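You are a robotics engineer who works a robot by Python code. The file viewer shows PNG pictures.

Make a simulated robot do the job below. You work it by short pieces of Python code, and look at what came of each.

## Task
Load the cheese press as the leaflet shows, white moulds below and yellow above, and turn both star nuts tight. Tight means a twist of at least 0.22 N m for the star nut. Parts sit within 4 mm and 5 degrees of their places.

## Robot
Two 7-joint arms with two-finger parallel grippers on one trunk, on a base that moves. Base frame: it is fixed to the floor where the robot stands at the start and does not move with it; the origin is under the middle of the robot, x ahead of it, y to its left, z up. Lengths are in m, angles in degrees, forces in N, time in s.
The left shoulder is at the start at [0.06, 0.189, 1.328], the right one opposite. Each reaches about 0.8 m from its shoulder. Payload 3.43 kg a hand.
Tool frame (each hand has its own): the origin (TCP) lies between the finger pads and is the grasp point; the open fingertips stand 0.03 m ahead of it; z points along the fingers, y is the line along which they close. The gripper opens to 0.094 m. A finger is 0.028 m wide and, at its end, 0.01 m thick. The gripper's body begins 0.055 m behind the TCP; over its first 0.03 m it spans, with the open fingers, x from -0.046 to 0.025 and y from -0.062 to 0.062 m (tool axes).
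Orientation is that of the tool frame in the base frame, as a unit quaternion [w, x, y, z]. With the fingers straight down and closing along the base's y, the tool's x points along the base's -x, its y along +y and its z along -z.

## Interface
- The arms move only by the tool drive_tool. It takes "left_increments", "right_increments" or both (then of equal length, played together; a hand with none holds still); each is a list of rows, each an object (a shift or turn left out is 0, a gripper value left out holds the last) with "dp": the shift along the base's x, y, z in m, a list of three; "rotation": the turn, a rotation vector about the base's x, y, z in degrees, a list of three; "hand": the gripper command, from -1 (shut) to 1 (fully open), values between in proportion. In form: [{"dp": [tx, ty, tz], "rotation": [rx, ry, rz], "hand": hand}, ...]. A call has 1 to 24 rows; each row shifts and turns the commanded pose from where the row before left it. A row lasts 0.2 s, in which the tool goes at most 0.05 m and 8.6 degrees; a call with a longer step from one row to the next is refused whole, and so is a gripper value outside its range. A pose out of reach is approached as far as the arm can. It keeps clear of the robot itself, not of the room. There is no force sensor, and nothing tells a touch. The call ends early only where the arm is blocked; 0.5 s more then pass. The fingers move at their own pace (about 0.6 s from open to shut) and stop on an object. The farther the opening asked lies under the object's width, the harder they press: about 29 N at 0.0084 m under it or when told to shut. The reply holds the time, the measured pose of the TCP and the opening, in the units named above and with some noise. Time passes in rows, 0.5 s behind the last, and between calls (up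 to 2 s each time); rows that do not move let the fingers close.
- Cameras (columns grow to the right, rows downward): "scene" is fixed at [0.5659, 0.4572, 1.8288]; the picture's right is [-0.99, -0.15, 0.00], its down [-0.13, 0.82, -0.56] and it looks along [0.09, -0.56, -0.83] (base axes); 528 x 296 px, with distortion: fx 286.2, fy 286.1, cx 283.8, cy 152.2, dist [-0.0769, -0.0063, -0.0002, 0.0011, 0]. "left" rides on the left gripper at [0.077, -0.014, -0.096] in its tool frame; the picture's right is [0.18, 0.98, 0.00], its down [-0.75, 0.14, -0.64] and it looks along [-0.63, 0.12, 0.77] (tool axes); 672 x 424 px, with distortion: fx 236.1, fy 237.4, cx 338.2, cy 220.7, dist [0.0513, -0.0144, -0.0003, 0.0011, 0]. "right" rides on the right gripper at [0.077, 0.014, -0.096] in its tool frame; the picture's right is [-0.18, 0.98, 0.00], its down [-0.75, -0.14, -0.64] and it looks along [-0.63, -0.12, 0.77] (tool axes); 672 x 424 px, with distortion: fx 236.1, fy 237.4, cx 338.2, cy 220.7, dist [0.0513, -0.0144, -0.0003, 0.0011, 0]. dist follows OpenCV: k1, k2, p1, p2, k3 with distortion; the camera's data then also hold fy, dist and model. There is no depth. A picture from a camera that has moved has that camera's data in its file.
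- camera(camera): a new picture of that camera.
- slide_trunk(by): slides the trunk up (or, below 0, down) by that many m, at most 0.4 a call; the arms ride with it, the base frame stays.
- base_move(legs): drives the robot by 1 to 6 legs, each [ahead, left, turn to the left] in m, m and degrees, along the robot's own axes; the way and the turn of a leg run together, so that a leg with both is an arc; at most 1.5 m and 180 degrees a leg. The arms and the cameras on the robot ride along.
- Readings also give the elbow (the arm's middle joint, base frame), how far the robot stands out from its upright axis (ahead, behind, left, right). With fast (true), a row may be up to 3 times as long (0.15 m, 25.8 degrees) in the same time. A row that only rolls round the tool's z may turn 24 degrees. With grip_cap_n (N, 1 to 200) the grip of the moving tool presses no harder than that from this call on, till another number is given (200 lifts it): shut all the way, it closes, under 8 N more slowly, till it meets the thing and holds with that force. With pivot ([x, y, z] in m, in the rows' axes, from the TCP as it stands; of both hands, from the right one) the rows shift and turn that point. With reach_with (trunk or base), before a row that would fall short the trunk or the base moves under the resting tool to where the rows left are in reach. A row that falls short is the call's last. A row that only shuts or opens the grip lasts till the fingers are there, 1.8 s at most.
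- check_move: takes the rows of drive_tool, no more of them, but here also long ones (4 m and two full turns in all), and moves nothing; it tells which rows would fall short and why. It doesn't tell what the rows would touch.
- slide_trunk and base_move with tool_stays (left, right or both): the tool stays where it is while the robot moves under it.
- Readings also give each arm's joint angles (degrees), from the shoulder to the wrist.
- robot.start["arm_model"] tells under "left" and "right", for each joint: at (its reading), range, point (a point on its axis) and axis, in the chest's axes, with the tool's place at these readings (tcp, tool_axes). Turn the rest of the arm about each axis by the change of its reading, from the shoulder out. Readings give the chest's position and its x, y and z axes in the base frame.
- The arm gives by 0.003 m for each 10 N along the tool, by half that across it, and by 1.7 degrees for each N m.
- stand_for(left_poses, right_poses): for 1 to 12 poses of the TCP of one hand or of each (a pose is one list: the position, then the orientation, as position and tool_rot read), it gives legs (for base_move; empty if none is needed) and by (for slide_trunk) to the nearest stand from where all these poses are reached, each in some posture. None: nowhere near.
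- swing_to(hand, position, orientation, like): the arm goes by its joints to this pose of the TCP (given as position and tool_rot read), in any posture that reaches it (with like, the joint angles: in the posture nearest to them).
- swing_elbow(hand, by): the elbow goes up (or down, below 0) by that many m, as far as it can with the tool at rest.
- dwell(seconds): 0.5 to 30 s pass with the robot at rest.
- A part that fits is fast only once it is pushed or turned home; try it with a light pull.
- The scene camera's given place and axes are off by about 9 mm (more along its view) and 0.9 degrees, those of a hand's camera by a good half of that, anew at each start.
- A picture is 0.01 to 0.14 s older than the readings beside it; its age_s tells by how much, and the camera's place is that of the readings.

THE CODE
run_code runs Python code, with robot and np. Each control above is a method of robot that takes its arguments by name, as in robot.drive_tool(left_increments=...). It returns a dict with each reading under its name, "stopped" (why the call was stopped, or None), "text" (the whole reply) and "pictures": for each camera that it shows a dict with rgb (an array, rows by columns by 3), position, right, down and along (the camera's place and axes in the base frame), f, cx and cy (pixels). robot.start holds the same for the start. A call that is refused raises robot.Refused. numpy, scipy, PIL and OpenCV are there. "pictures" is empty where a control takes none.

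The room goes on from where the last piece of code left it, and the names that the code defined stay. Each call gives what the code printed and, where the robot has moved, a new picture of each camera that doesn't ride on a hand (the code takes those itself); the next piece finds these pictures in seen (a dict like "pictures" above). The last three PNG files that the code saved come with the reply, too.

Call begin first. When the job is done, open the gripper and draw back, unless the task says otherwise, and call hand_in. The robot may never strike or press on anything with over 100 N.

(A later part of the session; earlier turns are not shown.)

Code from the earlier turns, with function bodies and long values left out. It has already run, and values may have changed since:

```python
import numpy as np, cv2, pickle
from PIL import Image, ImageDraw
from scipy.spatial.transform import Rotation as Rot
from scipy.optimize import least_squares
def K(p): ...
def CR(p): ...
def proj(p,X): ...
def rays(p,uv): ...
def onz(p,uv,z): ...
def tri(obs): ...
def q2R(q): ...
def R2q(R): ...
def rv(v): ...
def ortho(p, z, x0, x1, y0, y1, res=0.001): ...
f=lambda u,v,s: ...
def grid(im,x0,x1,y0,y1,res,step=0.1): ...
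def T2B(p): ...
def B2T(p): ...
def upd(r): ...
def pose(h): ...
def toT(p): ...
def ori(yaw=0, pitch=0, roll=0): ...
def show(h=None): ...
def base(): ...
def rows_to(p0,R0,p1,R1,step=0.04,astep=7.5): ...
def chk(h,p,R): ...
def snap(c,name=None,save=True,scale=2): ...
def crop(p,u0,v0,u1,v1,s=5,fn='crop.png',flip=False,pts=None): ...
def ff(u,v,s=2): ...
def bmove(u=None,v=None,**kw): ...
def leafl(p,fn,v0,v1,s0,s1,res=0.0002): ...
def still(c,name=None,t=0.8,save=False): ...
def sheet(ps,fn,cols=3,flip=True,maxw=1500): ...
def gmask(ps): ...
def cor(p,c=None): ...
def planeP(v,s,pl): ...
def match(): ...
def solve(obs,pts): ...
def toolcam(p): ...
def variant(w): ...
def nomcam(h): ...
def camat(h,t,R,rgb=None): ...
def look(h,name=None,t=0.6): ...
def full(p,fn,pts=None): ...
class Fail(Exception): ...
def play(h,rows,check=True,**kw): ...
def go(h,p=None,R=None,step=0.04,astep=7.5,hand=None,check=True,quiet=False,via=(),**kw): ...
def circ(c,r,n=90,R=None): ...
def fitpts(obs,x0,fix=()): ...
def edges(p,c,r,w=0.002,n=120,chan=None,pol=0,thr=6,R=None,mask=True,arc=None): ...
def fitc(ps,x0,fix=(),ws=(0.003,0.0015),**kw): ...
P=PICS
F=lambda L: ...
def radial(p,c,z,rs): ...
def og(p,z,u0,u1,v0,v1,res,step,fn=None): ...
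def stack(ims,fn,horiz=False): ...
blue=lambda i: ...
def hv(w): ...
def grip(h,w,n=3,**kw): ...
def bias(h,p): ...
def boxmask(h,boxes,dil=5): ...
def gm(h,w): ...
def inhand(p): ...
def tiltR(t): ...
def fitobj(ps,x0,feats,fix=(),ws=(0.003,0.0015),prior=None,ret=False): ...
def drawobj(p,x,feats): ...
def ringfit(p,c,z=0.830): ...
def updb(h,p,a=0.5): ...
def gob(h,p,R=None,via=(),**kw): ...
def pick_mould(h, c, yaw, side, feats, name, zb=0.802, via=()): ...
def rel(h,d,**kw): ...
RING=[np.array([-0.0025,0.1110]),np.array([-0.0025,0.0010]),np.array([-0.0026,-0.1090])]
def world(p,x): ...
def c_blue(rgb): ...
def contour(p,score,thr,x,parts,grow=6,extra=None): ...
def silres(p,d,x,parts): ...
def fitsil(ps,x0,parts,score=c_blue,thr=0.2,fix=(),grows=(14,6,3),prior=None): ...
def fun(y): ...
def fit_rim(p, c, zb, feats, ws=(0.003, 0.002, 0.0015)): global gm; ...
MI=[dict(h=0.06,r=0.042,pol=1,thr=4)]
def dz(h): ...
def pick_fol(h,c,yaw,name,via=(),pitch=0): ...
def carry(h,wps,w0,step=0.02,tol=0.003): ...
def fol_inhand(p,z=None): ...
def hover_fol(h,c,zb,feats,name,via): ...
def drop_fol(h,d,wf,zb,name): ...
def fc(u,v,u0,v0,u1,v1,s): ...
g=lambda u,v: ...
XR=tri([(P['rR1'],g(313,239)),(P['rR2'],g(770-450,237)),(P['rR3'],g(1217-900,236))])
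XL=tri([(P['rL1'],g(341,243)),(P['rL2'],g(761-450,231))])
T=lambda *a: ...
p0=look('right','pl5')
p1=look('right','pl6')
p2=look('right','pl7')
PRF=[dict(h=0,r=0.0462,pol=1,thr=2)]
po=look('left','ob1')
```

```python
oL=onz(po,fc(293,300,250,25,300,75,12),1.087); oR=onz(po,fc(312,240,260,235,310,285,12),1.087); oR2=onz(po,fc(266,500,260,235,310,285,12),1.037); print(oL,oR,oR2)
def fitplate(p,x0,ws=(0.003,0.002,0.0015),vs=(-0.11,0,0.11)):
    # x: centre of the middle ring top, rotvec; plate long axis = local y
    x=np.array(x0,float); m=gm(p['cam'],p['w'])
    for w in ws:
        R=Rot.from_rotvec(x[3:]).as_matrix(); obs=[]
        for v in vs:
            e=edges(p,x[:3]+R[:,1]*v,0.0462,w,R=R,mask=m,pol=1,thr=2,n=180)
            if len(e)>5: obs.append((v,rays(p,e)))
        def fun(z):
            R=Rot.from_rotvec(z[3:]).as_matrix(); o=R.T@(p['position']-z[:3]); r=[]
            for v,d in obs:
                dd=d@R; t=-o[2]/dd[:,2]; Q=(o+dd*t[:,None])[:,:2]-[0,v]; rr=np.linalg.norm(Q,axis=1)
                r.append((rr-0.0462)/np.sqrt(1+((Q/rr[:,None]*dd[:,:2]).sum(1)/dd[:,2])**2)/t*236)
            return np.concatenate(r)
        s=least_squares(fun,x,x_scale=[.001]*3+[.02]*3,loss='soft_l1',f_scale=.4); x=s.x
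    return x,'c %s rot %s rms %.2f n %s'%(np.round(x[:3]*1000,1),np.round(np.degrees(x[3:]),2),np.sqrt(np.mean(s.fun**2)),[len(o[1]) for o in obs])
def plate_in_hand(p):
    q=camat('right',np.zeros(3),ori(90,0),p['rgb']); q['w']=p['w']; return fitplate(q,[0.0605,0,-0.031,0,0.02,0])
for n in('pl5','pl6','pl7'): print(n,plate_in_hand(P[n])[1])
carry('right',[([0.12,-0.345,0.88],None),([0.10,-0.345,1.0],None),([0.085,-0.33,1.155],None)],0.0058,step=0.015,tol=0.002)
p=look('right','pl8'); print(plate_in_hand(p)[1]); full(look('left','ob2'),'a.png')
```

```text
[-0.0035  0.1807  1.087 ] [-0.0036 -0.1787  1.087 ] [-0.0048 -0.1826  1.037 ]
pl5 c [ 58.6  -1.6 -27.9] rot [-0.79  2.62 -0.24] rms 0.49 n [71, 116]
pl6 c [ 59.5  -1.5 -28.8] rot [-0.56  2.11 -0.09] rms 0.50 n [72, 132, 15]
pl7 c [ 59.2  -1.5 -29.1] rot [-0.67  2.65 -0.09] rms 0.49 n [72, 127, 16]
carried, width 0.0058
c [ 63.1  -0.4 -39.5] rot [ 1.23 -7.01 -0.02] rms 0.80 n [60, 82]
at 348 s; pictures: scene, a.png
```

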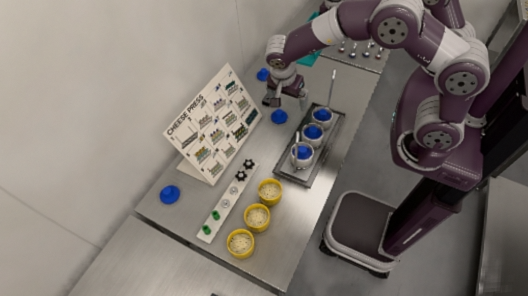

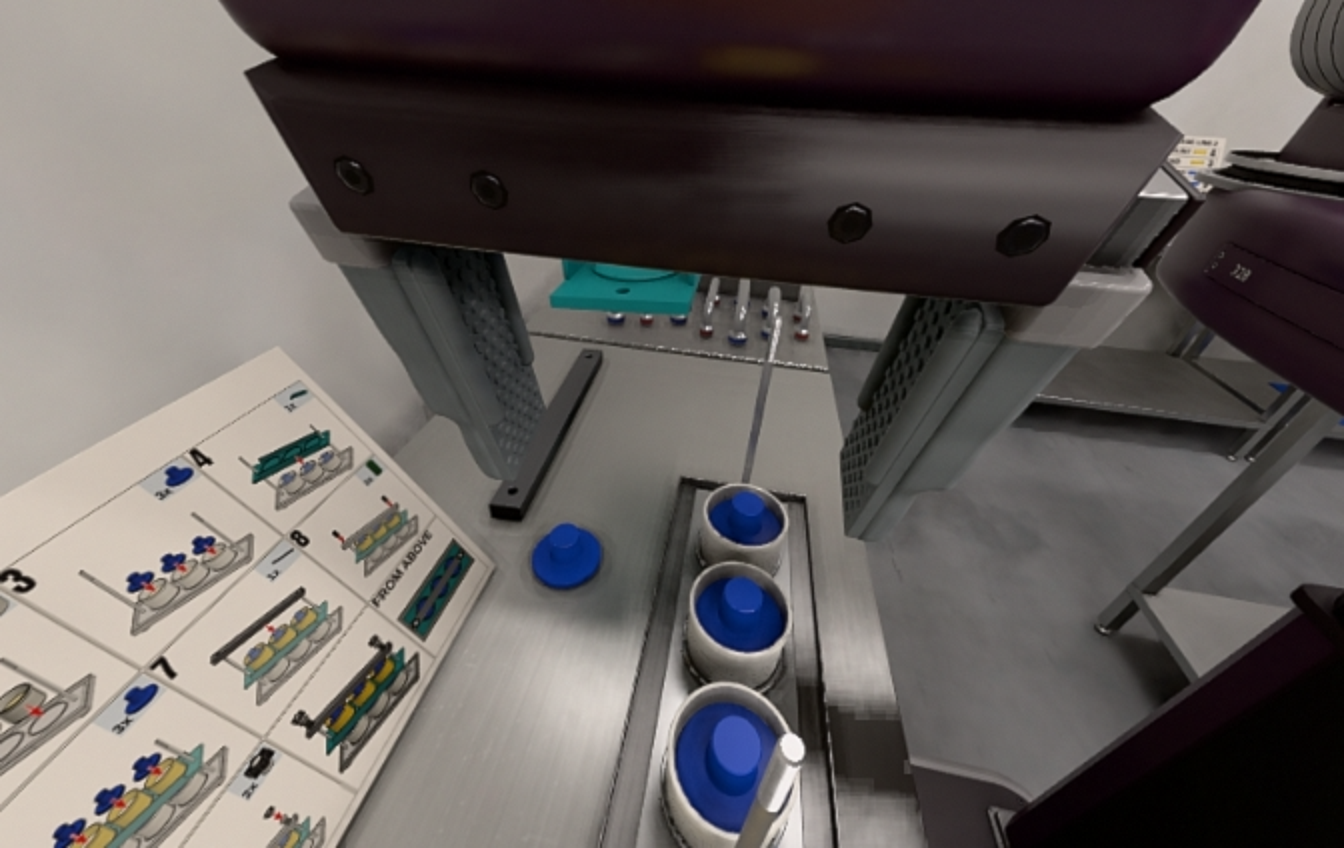

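```python
stack([crop(P[n],100,0,420,290,2,None,flip=True) for n in('pl7','pl8')],'a.png',True)
def g8(p): return cv2.GaussianBlur(p['rgb'][...,1].astype(np.float32),(0,0),0.7)
def track(pa,pb,pts,H=10,SR=12):
    A,B=g8(pa),g8(pb); out=[]
    for u,v in np.round(pts).astype(int):
        m=cv2.matchTemplate(B[v-H-SR:v+H+SR+1,u-H-SR:u+H+SR+1],A[v-H:v+H+1,u-H:u+H+1],cv2.TM_CCOEFF_NORMED); y,x=np.unravel_index(m.argmax(),m.shape); out.append((x-SR,y-SR,round(float(m.max()),2)))
    return out
```

```text
at 348 s; pictures: a.png
```

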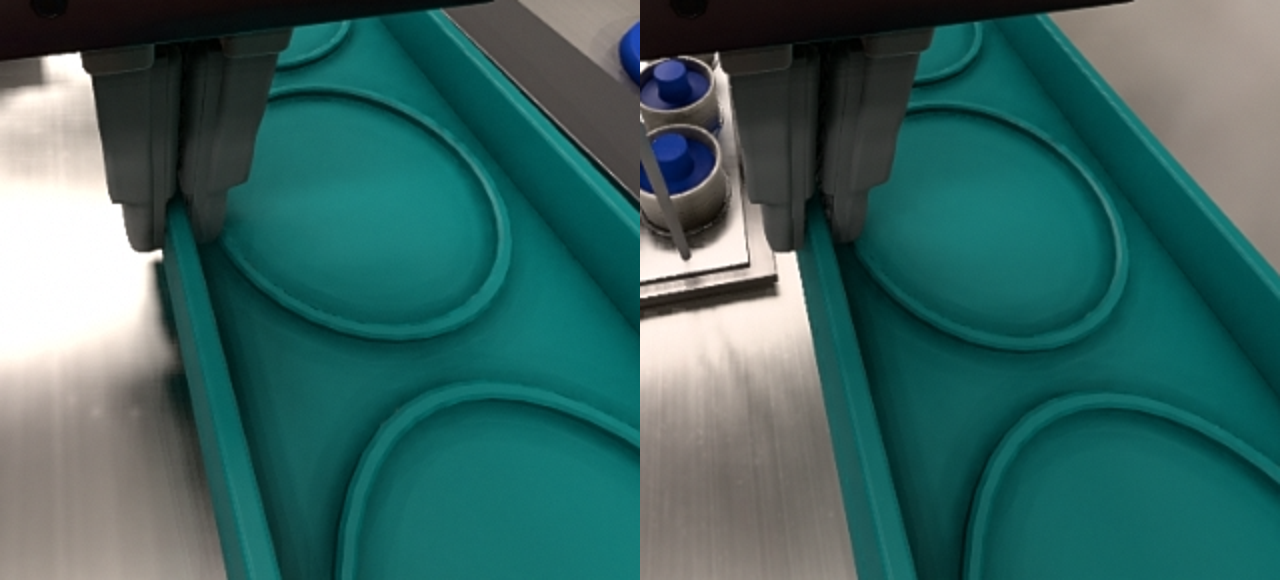

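```python
carry('right',[([0.10,-0.345,1.0],None)],0.0058,step=0.012,tol=0.003)
pa=look('right','pl9',t=0)
carry('right',[([0.12,-0.345,0.885],None)],0.0058,step=0.012,tol=0.003)
pb=look('right','pl10')
stack([crop(P[n],100,0,420,290,2,None,flip=True) for n in('pl9','pl10')],'a.png',True); full(look('left','ob3',t=0),'b.png')
```

```text
carried, width 0.0063
carried, width 0.0063
at 354 s; pictures: scene, a.png, b.png
```

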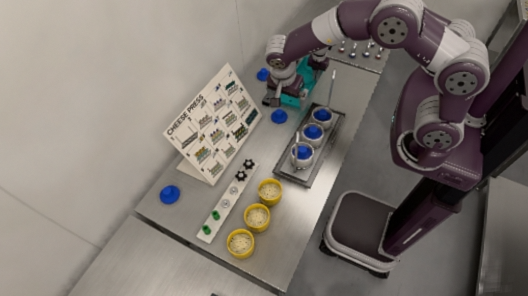

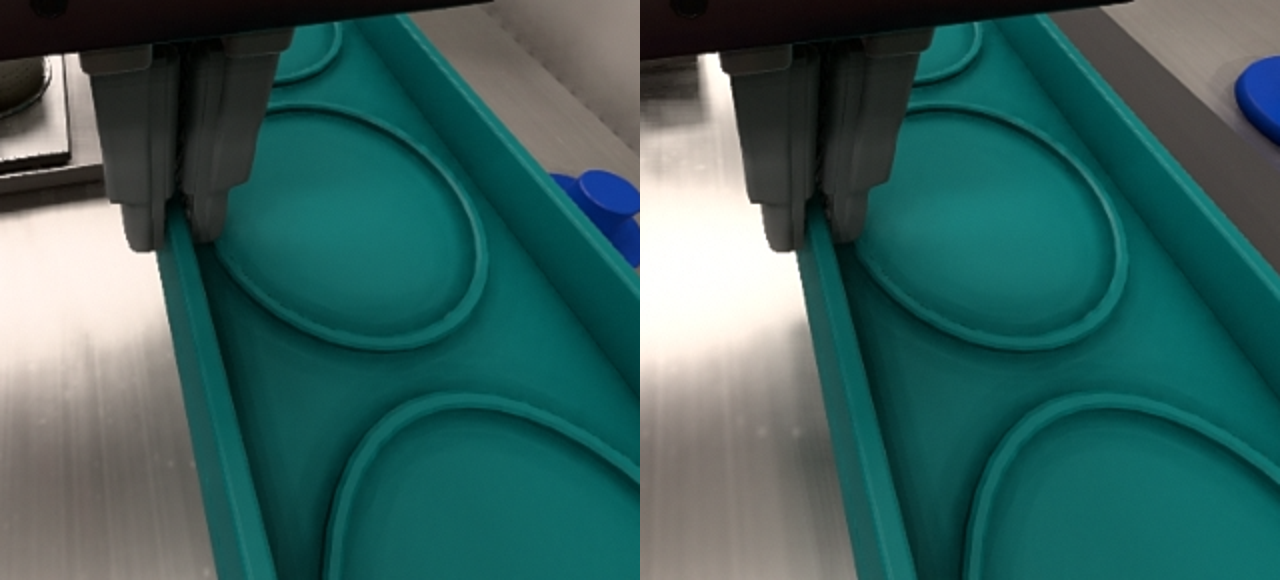

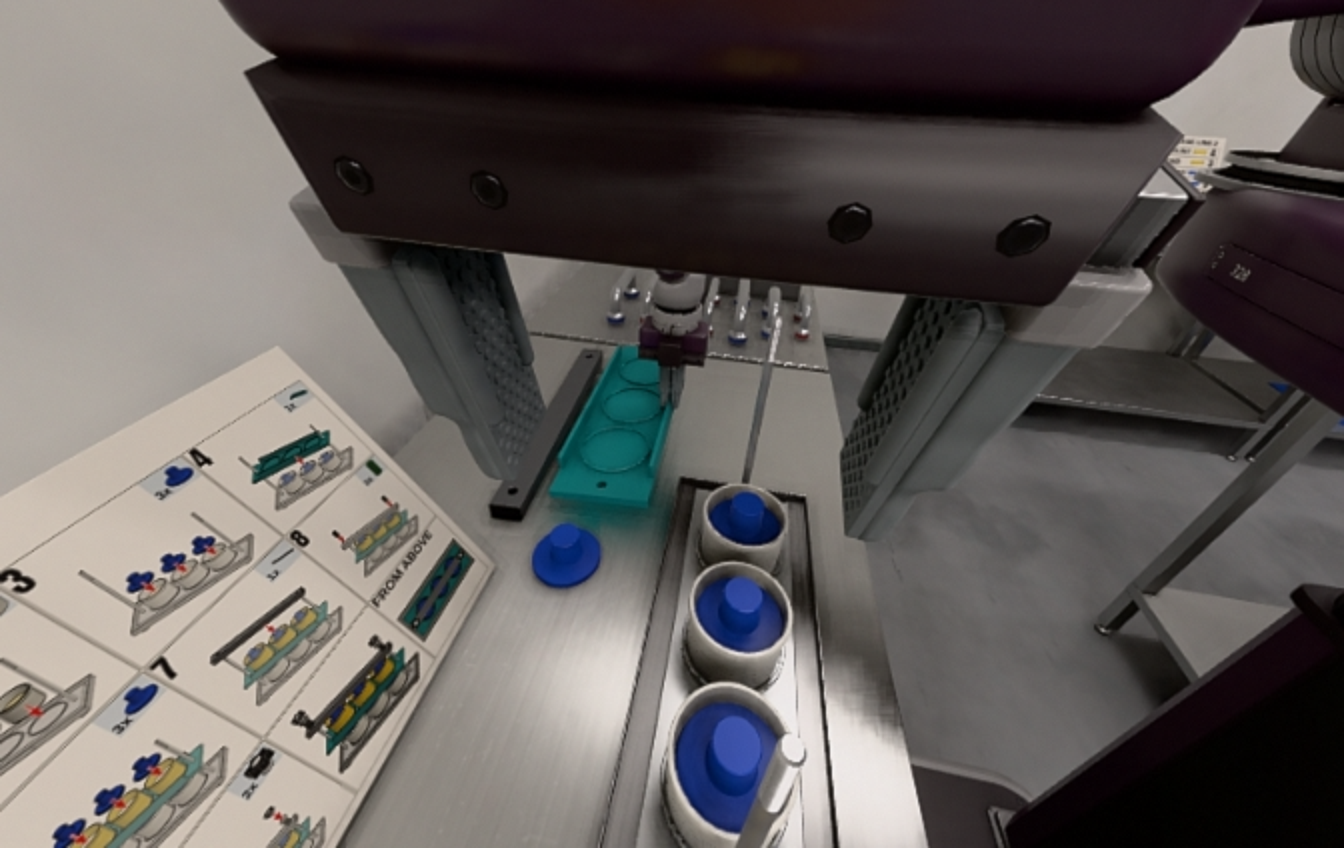

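```python
for n in('pl4','pl5','pl6','pl7','pl8','pl9','pl10'):
    p=P[n]; c=p['cmd']; print(n,np.round((p['tcp']-c[0])*1000,1),np.round(Rot.from_matrix(p['R']@c[1].T).as_rotvec(degrees=True),2),p['w'])
def pih(p,x0,**kw):
    q=camat('right',np.zeros(3),ori(90,0),p['rgb']); q['w']=p['w']; return fitplate(q,x0,**kw)
for n in('pl5','pl6','pl7'): print(n,pih(P[n],[0.0612,0,-0.032,0,0.0,0],ws=(0.0015,0.001))[1])
for a in(0.06,0.09,0.12):
    print(a,pih(P['pl10'],[0.0612*np.cos(a)-0.01*np.sin(a),0,-0.032-0.061*a,0,a,0])[1])
pts=[(185,180),(230,125),(260,240),(190,100),(150,215),(300,10+30)]
print(track(P['pl7'],P['pl8'],pts)); print(track(P['pl8'],P['pl10'],pts))
```

```text
pl4 [-0.3  0.9  0.7] [ 0.32 -0.12 -0.  ] 0.0242
pl5 [-0.1  2.   0.8] [ 0.29 -0.09 -0.03] 0.0242
pl6 [0.1 2.3 0.9] [ 0.24  0.01 -0.13] 0.0058
pl7 [-2.3 -0.4  0.6] [ 0.32 -0.1  -0.  ] 0.0058
pl8 [-0.2  1.3 -0.5] [ 0.31 -0.05  0.07] 0.006
pl9 [-0.4  1.5 -1.1] [ 0.29 -0.09  0.05] 0.0063
pl10 [-1.7  2.1 -0.6] [ 0.36 -0.06  0.09] 0.0063
pl5 c [ 58.7  -1.5 -28. ] rot [-0.69  2.55 -0.18] rms 0.48 n [70, 114]
pl6 c [ 59.5  -1.5 -28.8] rot [-0.56  2.07 -0.08] rms 0.44 n [67, 125, 14]
pl7 c [ 59.8  -1.2 -29.9] rot [-0.3   2.3   0.08] rms 0.42 n [60, 123, 15]
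0.06 c [ 58.2  -1.5 -36.9] rot [1.03 6.43 0.22] rms 0.53 n [60, 82, 9]
0.09 c [ 58.6  -1.4 -38.5] rot [-0.45  5.98 -0.05] rms 0.47 n [72, 126, 34]
0.12 c [ 58.6  -1.5 -38.4] rot [-0.49  6.01 -0.07] rms 0.46 n [72, 126, 34]
[(np.int64(12), np.int64(-6), 0.99), (np.int64(8), np.int64(-5), 0.96), (np.int64(8), np.int64(-8), 0.99), (np.int64(11), np.int64(-5), 0.96), (np.int64(12), np.int64(-12), 0.9), (np.int64(-1), np.int64(-12), 0.96)]
[(np.int64(0), np.int64(-1), 1.0), (np.int64(-1), np.int64(0), 0.97), (np.int64(0), np.int64(0), 1.0), (np.int64(-1), np.int64(0), 0.97), (np.int64(-12), np.int64(4), 0.57), (np.int64(0), np.int64(1), 0.99)]
at 354 s; pictures: none, as the robot has not moved
```

```python
stack([crop(P[n],300,140,365,210,8,None,flip=True) for n in('pl6','pl7','pl10')],'a.png',True)
```

```text
at 354 s; pictures: a.png
```

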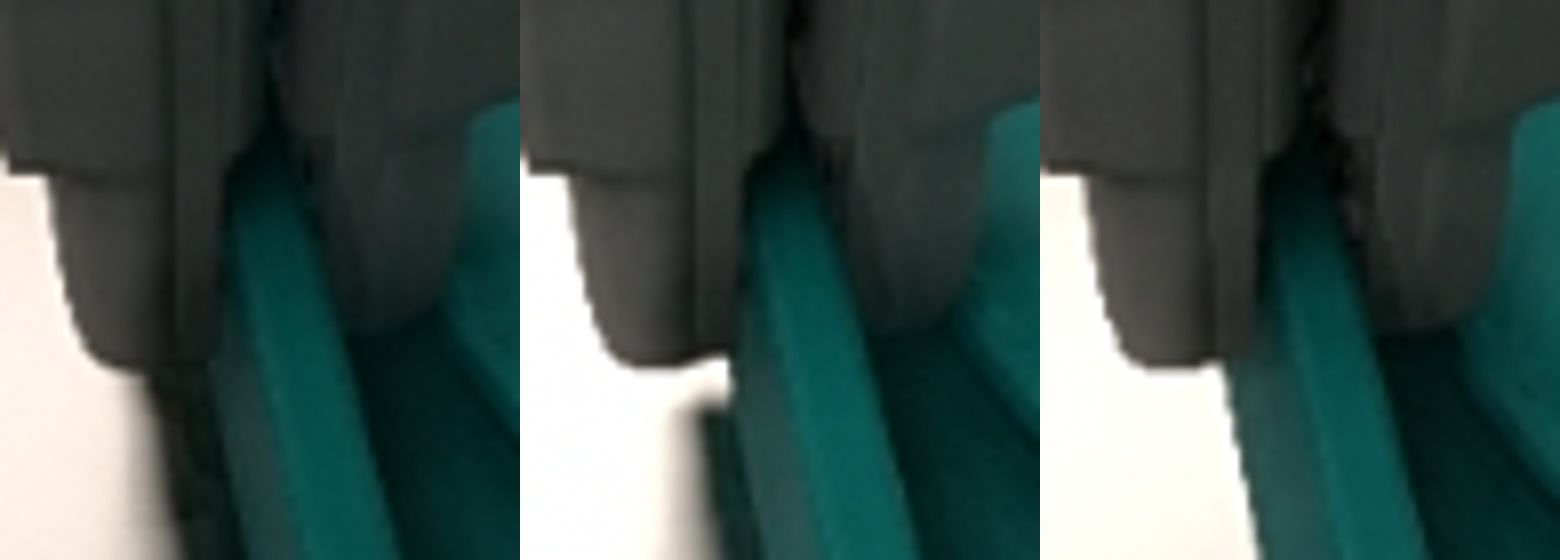

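```python
def plate_pts(c,a):
    R=rv([0,a,0]); L=np.array([[-0.063,0.2,0],[0.063,0.2,0],[0,0.18,0],[-0.063,0.2,-0.01],[0.063,0.2,-0.01]]); return np.array(c)+L@R.T
ims=[]
for n,t in(('ob1',P['pl7']['tcp']),('ob3',P['pl10']['tcp'])):
    p=P[n]; off=np.array([-0.002,0,0])
    im=crop(p,340,150,410,200,10,None,pts=proj(p,plate_pts(t+off+[0.0605,0,-0.0345],0))); d=ImageDraw.Draw(im)
    for u,v in proj(p,plate_pts(t+off+[0.0595,0,-0.0435],3.7)):
        x=(u-340+.5)*10-.5;y=(v-150+.5)*10-.5; d.ellipse([x-2,y-2,x+2,y+2],fill=(255,255,0))
    ims.append(im.rotate(180))
stack(ims,'a.png',True)
```

```text
at 354 s; pictures: a.png
```

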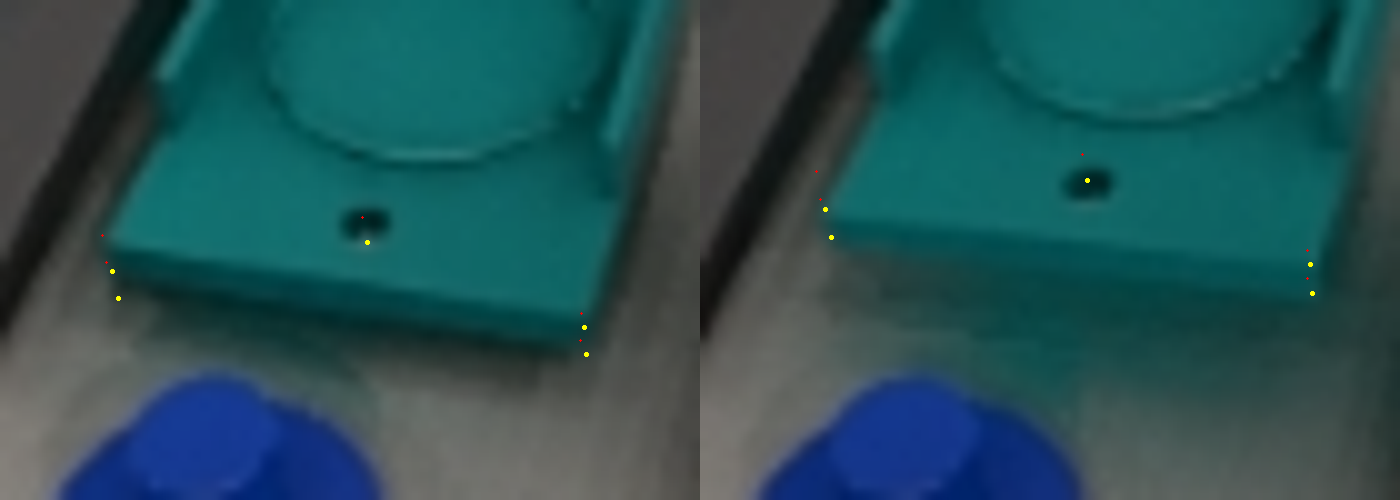

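```python
gob('right',[0.1235,-0.345,0.866],step=0.008,quiet=True); dz('right')
gob('right',[0.1235,-0.345,0.853],step=0.003,quiet=True); dz('right')
grip('right',0.012,2); grip('right',0.02,1)
p=look('right','pl11'); updb('right',p,0.7); print(bias('right',p),p['tcp'])
print(fitc([p],[0.184,-0.345,0.8147,0.0462],fix=(2,3),pol=1,ws=(0.003,0.002,0.0015),thr=2,mask=gm('right',p['w'])))
og(p,0.832,0.10,0.16,-0.43,-0.25,0.00015,0.01,'a.png'); full(p,'b.png')
```

```text
rel. err mm [-2.8  0.2 -0.8] z 0.8652
   rel. err mm [-1.3  1.7  0.4] z 0.8534
width 0.0116
width 0.0197
(array([-0.0006,  0.0009, -0.0004]), array([ 0.2809, -0.0543, -0.0285])) [ 0.1228 -0.3445  0.8524]
(array([ 0.185 , -0.344 ,  0.8147,  0.0462]), np.float64(0.28), [80])
at 360 s; pictures: scene, a.png, b.png
```

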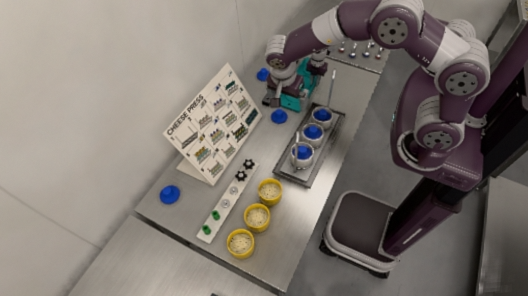

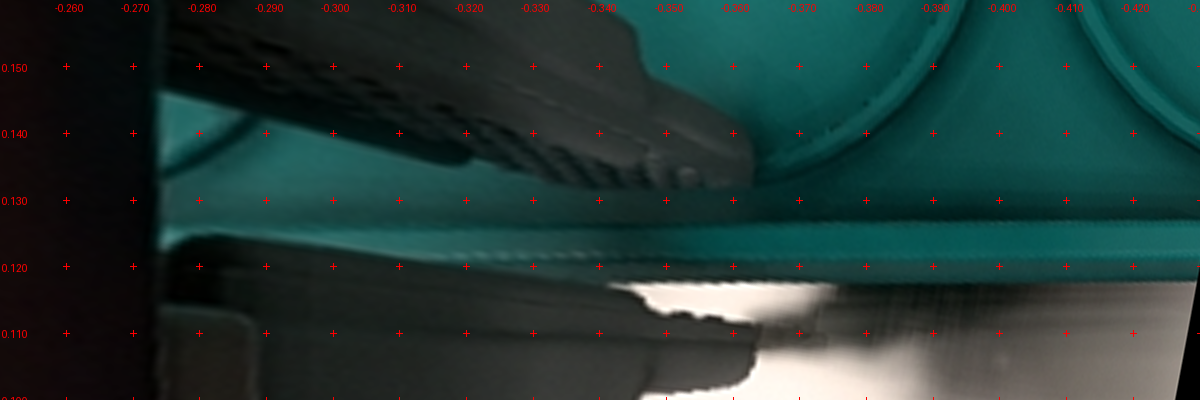

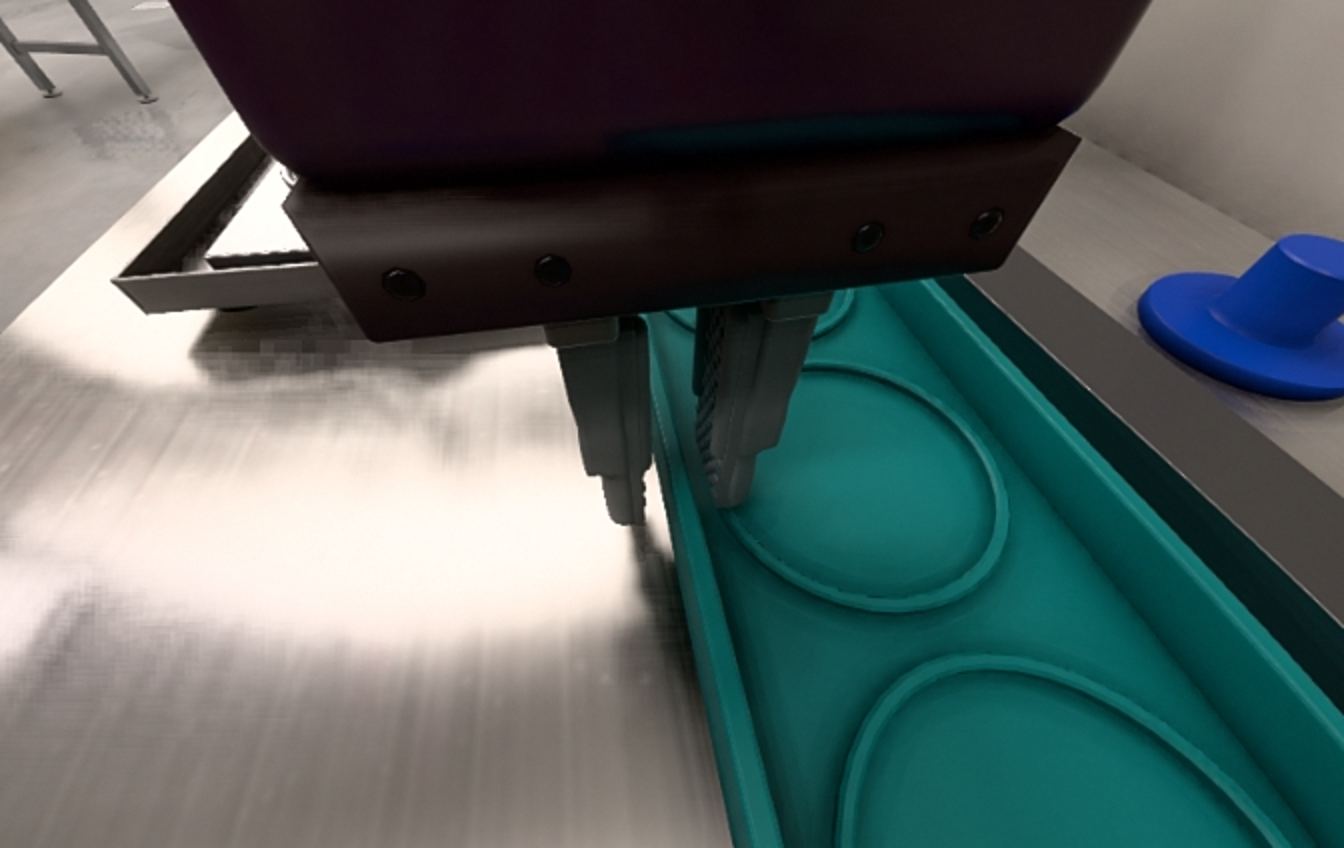

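```python
rel('right',[0.0006,0,-0.007],step=0.004,quiet=True); dz('right')
grip('right',0.012,2); grip('right',0,3)
pref=look('right','pl12'); xref,i=pih(pref,[0.0595,-0.0015,-0.028,-0.01,0.04,0]); print('ref',i,pref['tcp'])
def plate_chk(name=None,tol=0.0025):
    p=look('right',name,t=0.5); x,i=pih(p,xref); tr=track(pref,p,[(185,180),(230,125),(260,240),(190,100)],SR=14)
    print('z %.3f'%p['tcp'][2],i,[(int(a),int(b)) for a,b,c in tr],p['w'])
    if max(max(abs(a),abs(b)) for a,b,c in tr)>4: raise Fail('plate moved in hand')
    return p,x
for q in([0.1235,-0.345,0.86],[0.123,-0.345,0.885],[0.12,-0.345,0.92],[0.11,-0.345,0.98],[0.10,-0.345,1.06]):
    gob('right',q,step=0.008,quiet=True); plate_chk()
```

```text
rel. err mm [-0.5  0.1  1.4] z 0.847
width 0.0117
width 0.0057
ref c [ 59.4  -1.3 -28.7] rot [-0.54  2.22 -0.08] rms 0.50 n [72, 130, 15] [ 0.1243 -0.3438  0.8478]
z 0.861 c [ 59.2  -1.4 -29.1] rot [-0.58  2.61 -0.1 ] rms 0.49 n [72, 128, 15] [(0, -2), (2, 0), (-3, -1), (3, -1)] 0.0057
z 0.884 c [ 59.2  -1.4 -29. ] rot [-0.56  2.7  -0.11] rms 0.50 n [72, 129, 15] [(1, -1), (2, 0), (-2, -1), (-1, 0)] 0.0057
z 0.920 c [ 59.3  -1.4 -29.1] rot [-0.55  2.78 -0.12] rms 0.53 n [72, 132, 15] [(0, -3), (2, 0), (-1, -1), (0, 0)] 0.0057
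z 0.980 c [ 59.4  -1.3 -29.2] rot [-0.51  2.74 -0.11] rms 0.52 n [72, 130, 15] [(0, -3), (2, 0), (-2, -1), (0, 0)] 0.0057
z 1.060 c [ 59.4  -1.3 -29.3] rot [-0.41  2.65 -0.05] rms 0.51 n [72, 131, 15] [(0, -3), (3, 0), (-1, -1), (-1, 0)] 0.0057
at 375 s; pictures: scene
```

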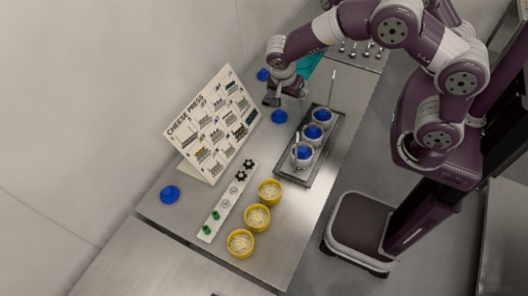

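```python
def plate_chk(name=None):
    p=look('right',name,t=0.5); x,i=pih(p,xref); print('z %.4f'%p['tcp'][2],i,p['w'])
    if abs(x[2]-xref[2])>0.0025 or abs(x[3]-xref[3])>0.02: raise Fail('plate moved in hand')
    return p,x
gob('right',[0.075,-0.33,1.155],step=0.008,quiet=True); plate_chk()
gob('right',[-0.03,-0.17,1.155],step=0.01,quiet=True); plate_chk()
gob('right',[-0.0625,0.001,1.155],ori(89.9,0),step=0.01,quiet=True); p,x=plate_chk('pl13'); updb('right',p); print(p['tcp'],bias('right',p))
o=look('left','ob4',t=0); full(o,'a.png'); full(p,'b.png')
```

```text
z 1.1544 c [ 59.3  -1.3 -29.3] rot [-0.52  2.64 -0.1 ] rms 0.47 n [72, 127, 15] 0.0057
z 1.1557 c [ 59.3  -1.3 -29.4] rot [-0.52  2.55 -0.08] rms 0.47 n [72, 127, 15] 0.0057
z 1.1552 c [ 59.5  -1.3 -29.5] rot [-0.47  2.7  -0.04] rms 0.56 n [72, 125, 16] 0.0057
[-0.063   0.0037  1.1552] (array([-0.0009,  0.0034, -0.0001]), array([ 0.2053, -0.2761, -0.1291]))
at 389 s; pictures: scene, a.png, b.png
```

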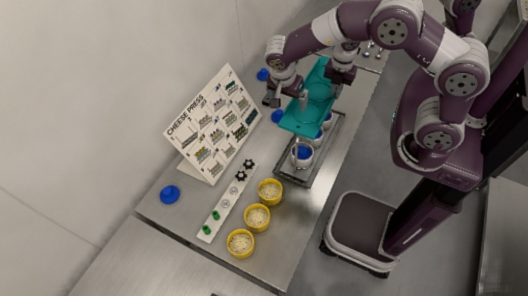

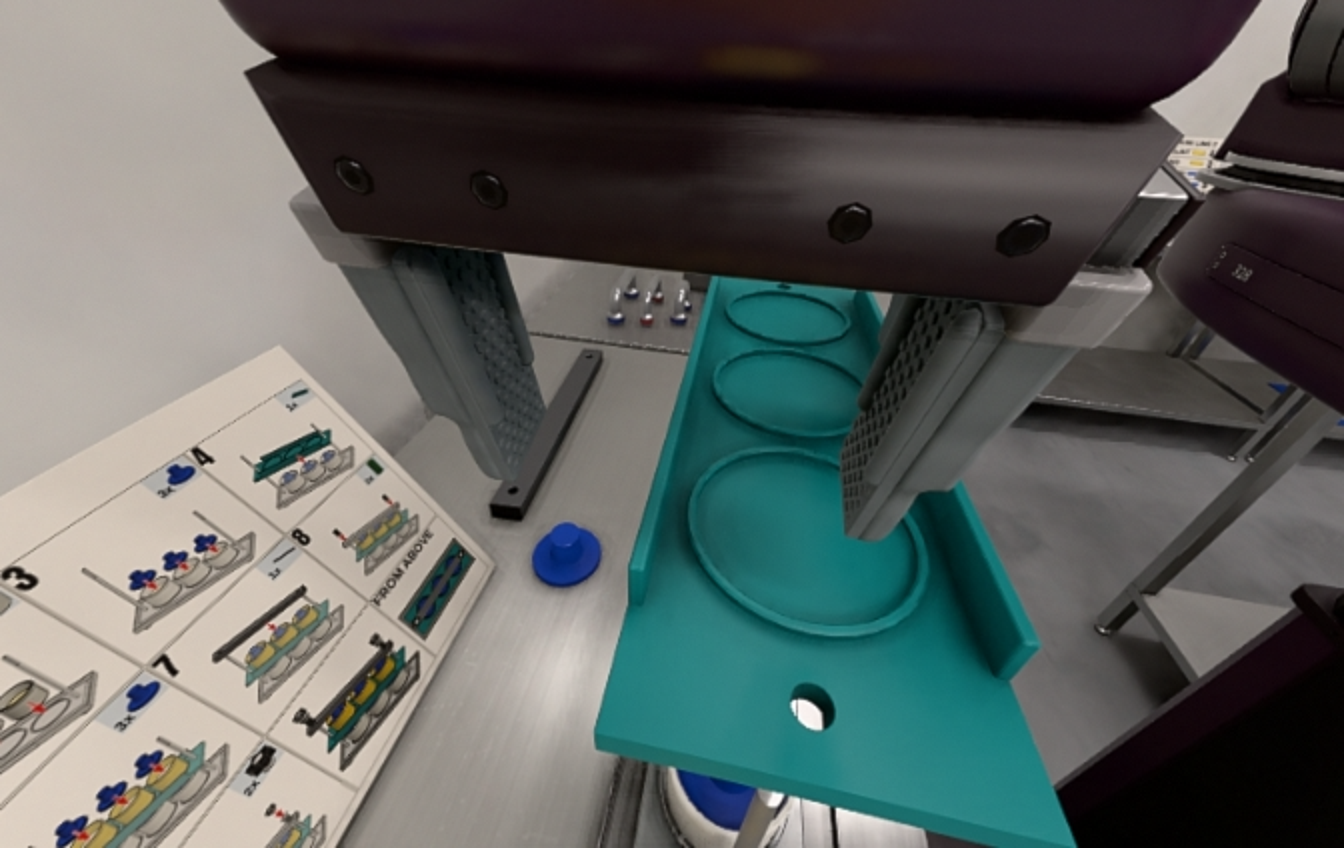

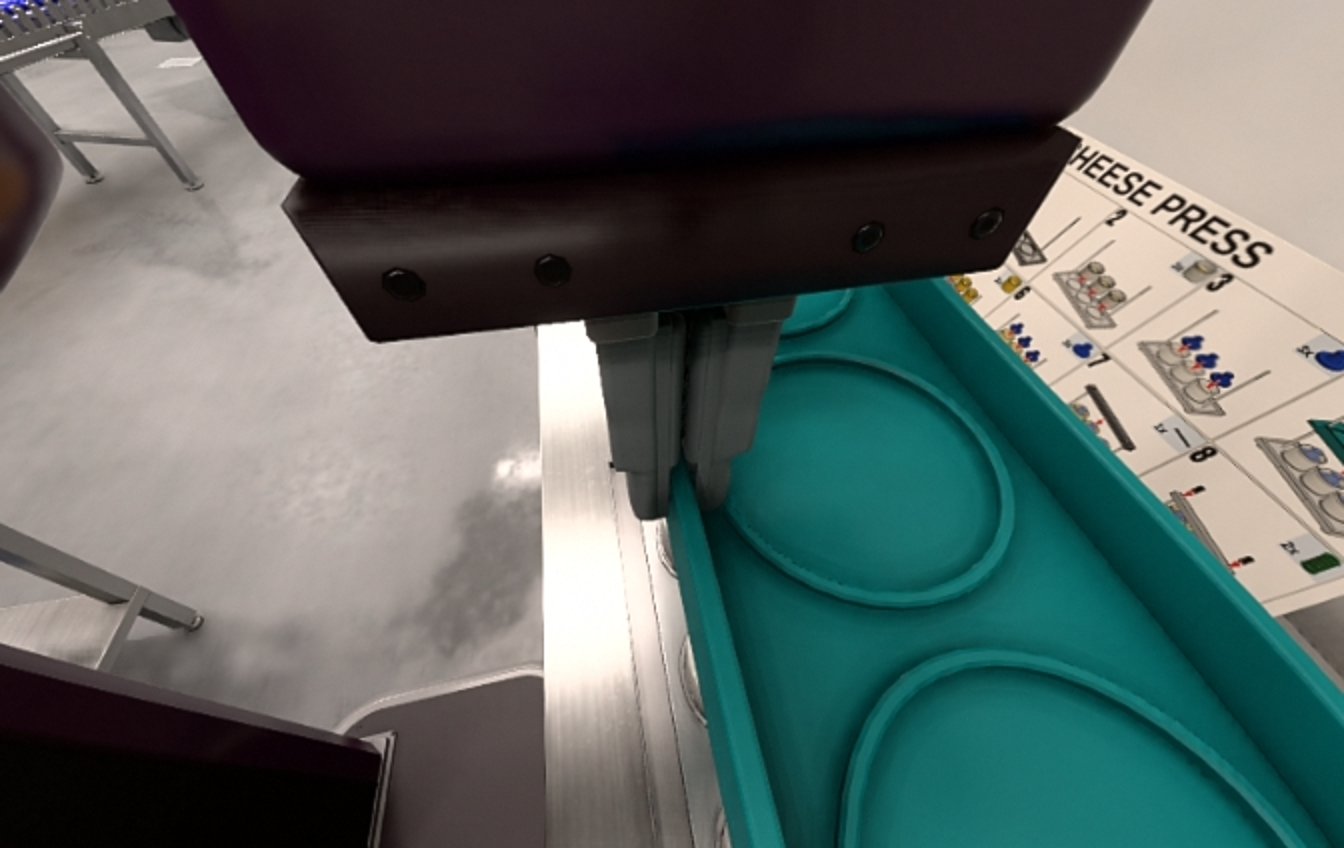

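```python
def align(o,ref,pts):
    A,B=[cv2.GaussianBlur(cv2.cvtColor(q['rgb'],cv2.COLOR_RGB2GRAY),(0,0),0.8) for q in(ref,o)]
    p0=np.array(pts,np.float32).reshape(-1,1,2); A=np.clip(A*(np.mean([B[int(v)-8:int(v)+8,int(u)-8:int(u)+8].mean() for u,v in pts])/np.mean([A[int(v)-8:int(v)+8,int(u)-8:int(u)+8].mean() for u,v in pts])),0,255).astype(np.uint8)
    p1,st,_=cv2.calcOpticalFlowPyrLK(A,B,p0,None,winSize=(21,21),maxLevel=1); d=(p1-p0)[:,0]; print('bg shift',np.round(d,1).tolist())
    q=dict(ref); q['rgb']=o['rgb']; m=np.median(d,0); q['cx']=ref['cx']+m[0]; q['cy']=ref['cy']+m[1]; return q
BG=[ff(512,495),ff(567,545),ff(590,356),ff(435,590),ff(380,530),ff(1105,628),ff(1240,455)]
def holes(o,ztop):
    q=align(o,po,BG); g=q['rgb'].astype(np.float32); out=[]
    x,e,n=fitc([q],[*onz(q,HL,ztop)[:2],ztop,0.0065],fix=(2,),ws=(0.003,0.002,0.0012),n=40,mask=False,chan=lambda i:i[...,1]-i[...,0],pol=1); out.append(x[:3]); print('left hole',x,e,n)
    u,v=np.round(proj(q,[oR[0],oR[1],ztop])[0]).astype(int); w=g[v-4:v+3,u-7:u+8,1]; wt=np.clip(np.median(w)*0.85-w,0,None); vv,uu=np.mgrid[v-4:v+3,u-7:u+8]
    c=((uu*wt).sum()/wt.sum(),(vv*wt).sum()/wt.sum()); 
    d=rays(q,c)[0]; X=q['position']+d*((x[1]-0.36-q['position'][1])/d[1]); out.append(X); print('right hole',X,c)
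    stack([crop(q,245,35,295,85,12,None,flip=True,pts=proj(q,np.r_[circ(x[:3],x[3],24),[oL],circ([*oL[:2],ztop],0.005,12)])),crop(q,260,245,310,295,12,None,flip=True,pts=np.r_[[c],proj(q,[[*oR[:2],ztop]])])],'a.png',True)
    return out
HL=ff(812,706); hl,hr=holes(o,p['tcp'][2]-0.0355); print('dL',(oL-hl)*1000,'dR',(oR-hr)*1000)
```

```text
bg shift [[-0.10000000149011612, 0.30000001192092896], [0.0, -0.4000000059604645], [-0.10000000149011612, -0.30000001192092896], [-0.30000001192092896, 0.5], [-0.5, 0.5], [0.0, -0.10000000149011612], [0.10000000149011612, -0.10000000149011612]]
left hole [-0.0031  0.1814  1.1197  0.0065] 0.15 [40]
right hole [-0.0057 -0.1786  1.1213] (np.float64(278.7685631763307), np.float64(281.50342250492446))
dL [ -0.414   -0.6478 -32.6683] dR [  2.1179  -0.0305 -34.2626]
at 389 s; pictures: a.png
```

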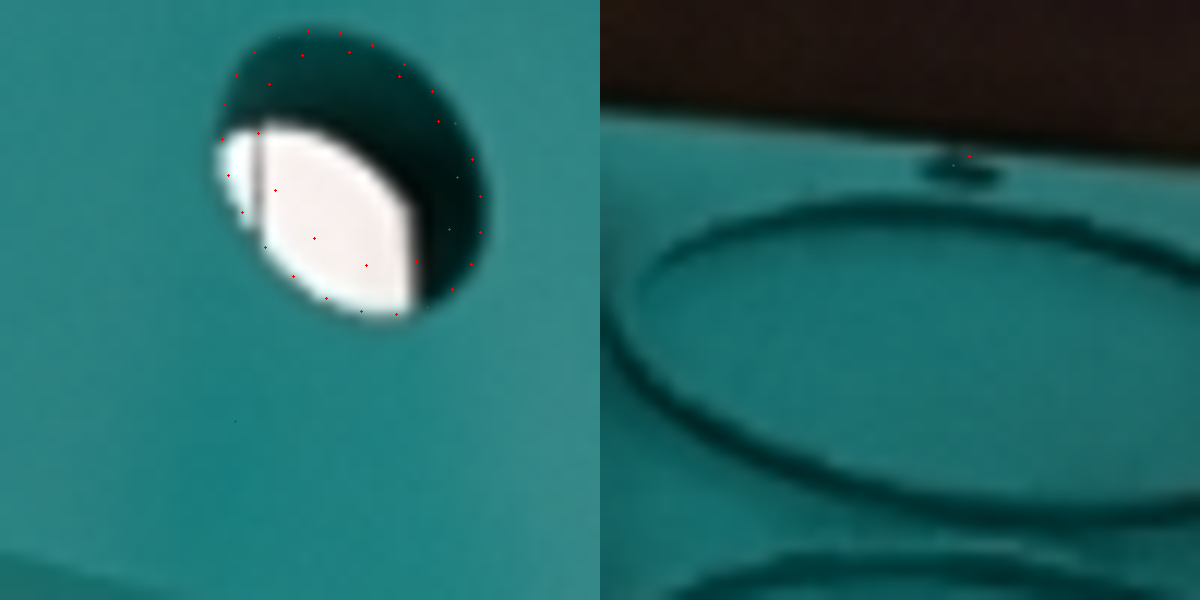

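```python
oR[0]=-0.0044
rel('right',[0,-0.0005,-0.018],step=0.004,quiet=True); p,x=plate_chk('pl14'); print(bias('right',p))
o=look('left','ob5',t=0); HL=proj(po,[*hl[:2],p['tcp'][2]-0.0355])[0]
hl,hr=holes(o,p['tcp'][2]-0.0355); print('dL',(oL-hl)*1000,'dR',(oR-hr)*1000)
```

```text
z 1.1381 c [ 59.1  -1.4 -29.1] rot [-0.64  2.78 -0.09] rms 0.53 n [72, 123, 16] 0.0057
(array([-0.0013,  0.0023,  0.0008]), array([ 0.2177, -0.2407, -0.1353]))
bg shift [[-0.10000000149011612, 0.30000001192092896], [0.0, -0.4000000059604645], [-0.10000000149011612, -0.30000001192092896], [-0.30000001192092896, 0.5], [-0.4000000059604645, 0.5], [0.10000000149011612, -0.10000000149011612], [0.10000000149011612, -0.10000000149011612]]
left hole [-0.0034  0.1803  1.1026  0.0063] 0.14 [40]
right hole [-0.0045 -0.1797  1.0984] (np.float64(281.74374853382795), np.float64(270.06419308426075))
dL [ -0.1385   0.3999 -15.5761] dR [  0.1353   1.0171 -11.3537]
at 391 s; pictures: scene, a.png
```

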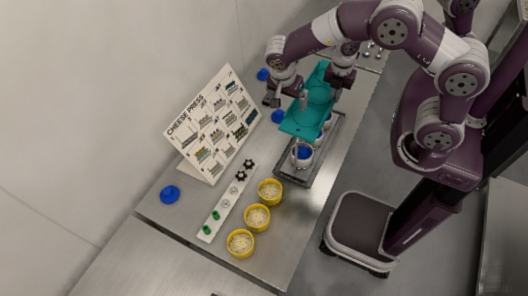

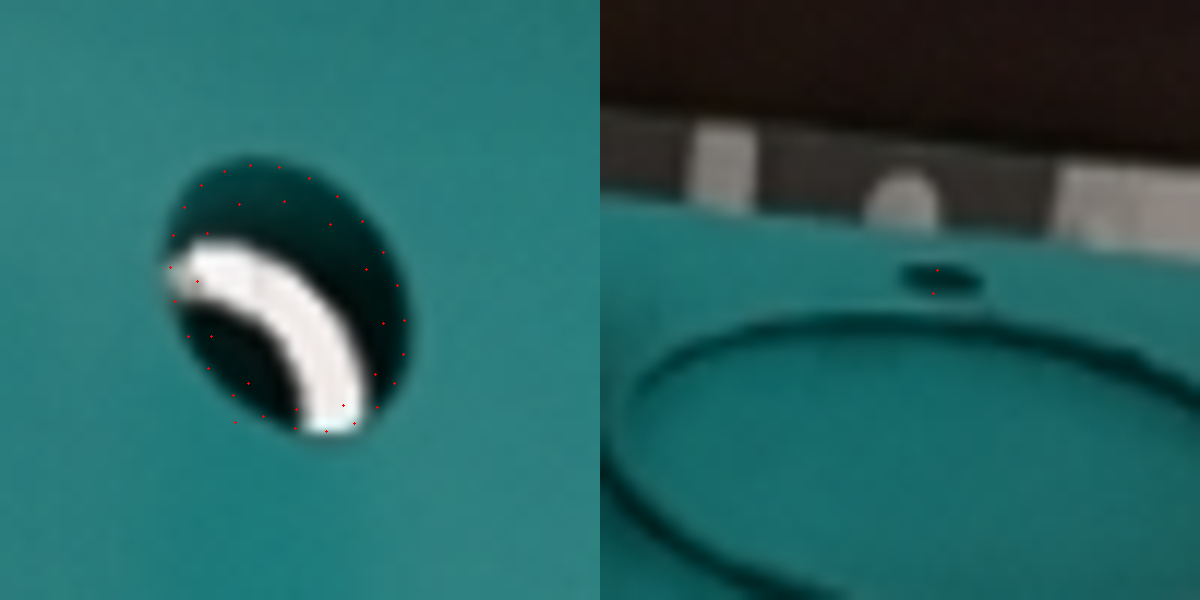

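```python
rel('right',[0.0002,0.0002,-0.009],step=0.002,quiet=True); p,x=plate_chk('pl15'); print(bias('right',p))
o1=look('left','ob6',t=0)
rel('right',[0,0,-0.008],step=0.002,quiet=True); p,x=plate_chk('pl16'); print(bias('right',p))
o2=look('left','ob7',t=0)
stack([stack([crop(q,250,25,300,75,10,None,flip=True),crop(q,260,240,310,290,10,None,flip=True)],'t.jpg',True) for q in(o1,o2)],'a.png')
```

```text
z 1.1282 c [ 59.6  -1.2 -29.7] rot [-0.48  2.59 -0.02] rms 0.58 n [72, 124, 16] 0.0057
(array([-0.0001,  0.0014, -0.0001]), array([ 0.2135, -0.3014, -0.1112]))
z 1.1203 c [ 59.4  -1.3 -29.5] rot [-0.48  2.61 -0.04] rms 0.54 n [72, 126, 16] 0.0057
(array([-0.0001,  0.0022,  0.0001]), array([ 0.199 , -0.2729, -0.123 ]))
at 395 s; pictures: scene, a.png
```

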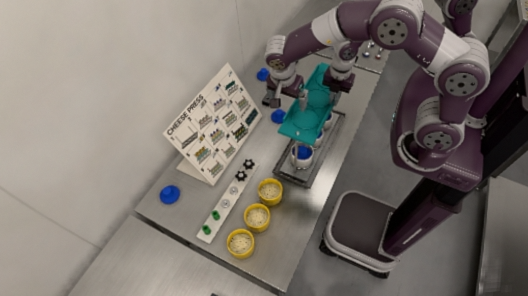

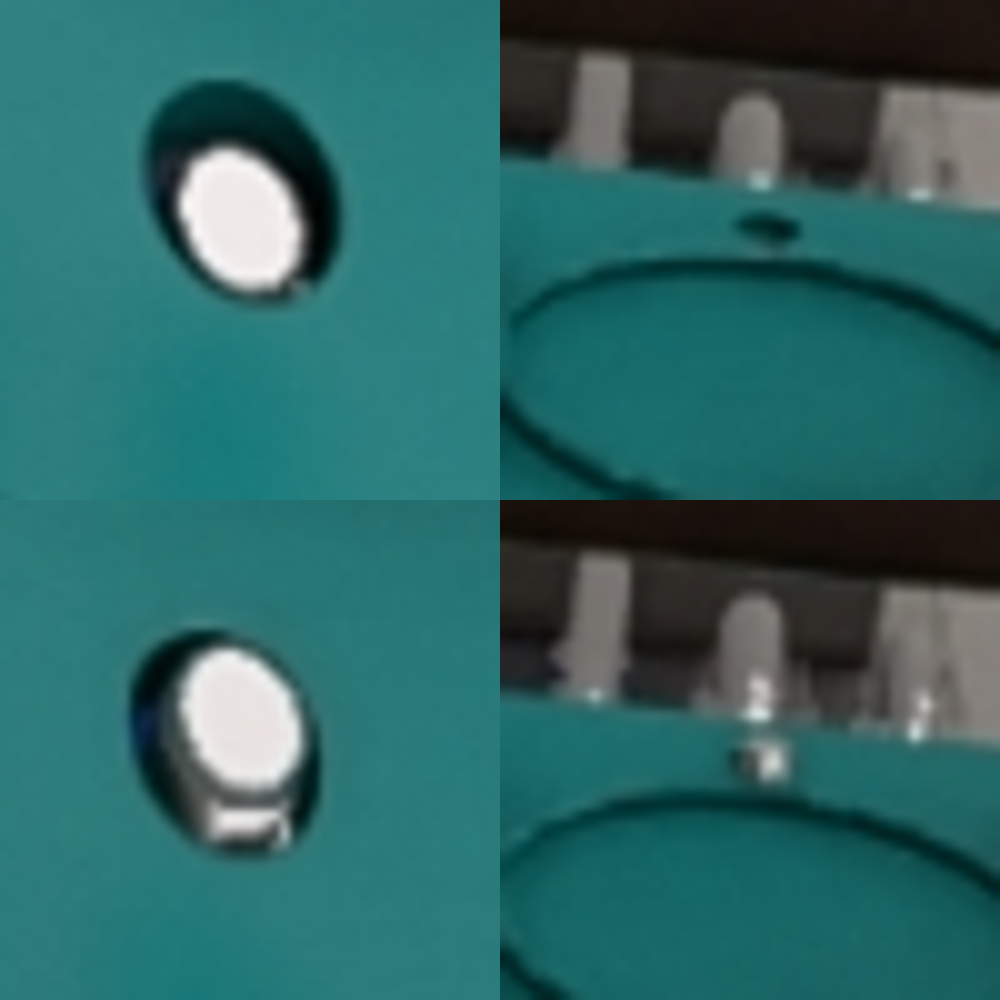

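```python
for d in(0.03,0.04,0.045,0.042):
    rel('right',[0,0,-d],step=0.007,quiet=True); p,x=plate_chk(); b=bias('right',p); print(b)
    if b[0][2]>0.003: raise Fail('held up')
o=look('left','ob8',t=0); full(o,'a.png')
```

```text
z 1.0916 c [ 59.4  -1.3 -29.6] rot [-0.49  2.63 -0.04] rms 0.57 n [72, 128, 16] 0.0057
(array([0.0001, 0.0017, 0.0014]), array([ 0.2199, -0.2477, -0.104 ]))
z 1.0496 c [ 59.3  -1.3 -29.3] rot [-0.55  2.8  -0.05] rms 0.55 n [72, 128, 16] 0.0057
(array([ 0.0007,  0.0025, -0.0007]), array([ 0.1708, -0.2207, -0.1108]))
z 1.0049 c [ 59.2  -1.4 -28.9] rot [-0.71  3.1  -0.14] rms 0.57 n [72, 127, 16] 0.0057
(array([ 0.0002,  0.002 , -0.0004]), array([ 0.2334, -0.2988, -0.1442]))
z 0.9637 c [ 59.2  -1.5 -28.9] rot [-0.73  3.12 -0.14] rms 0.57 n [71, 125, 16] 0.0057
(array([0.0009, 0.0024, 0.0004]), array([ 0.1485, -0.3706, -0.1794]))
at 403 s; pictures: scene, a.png
```

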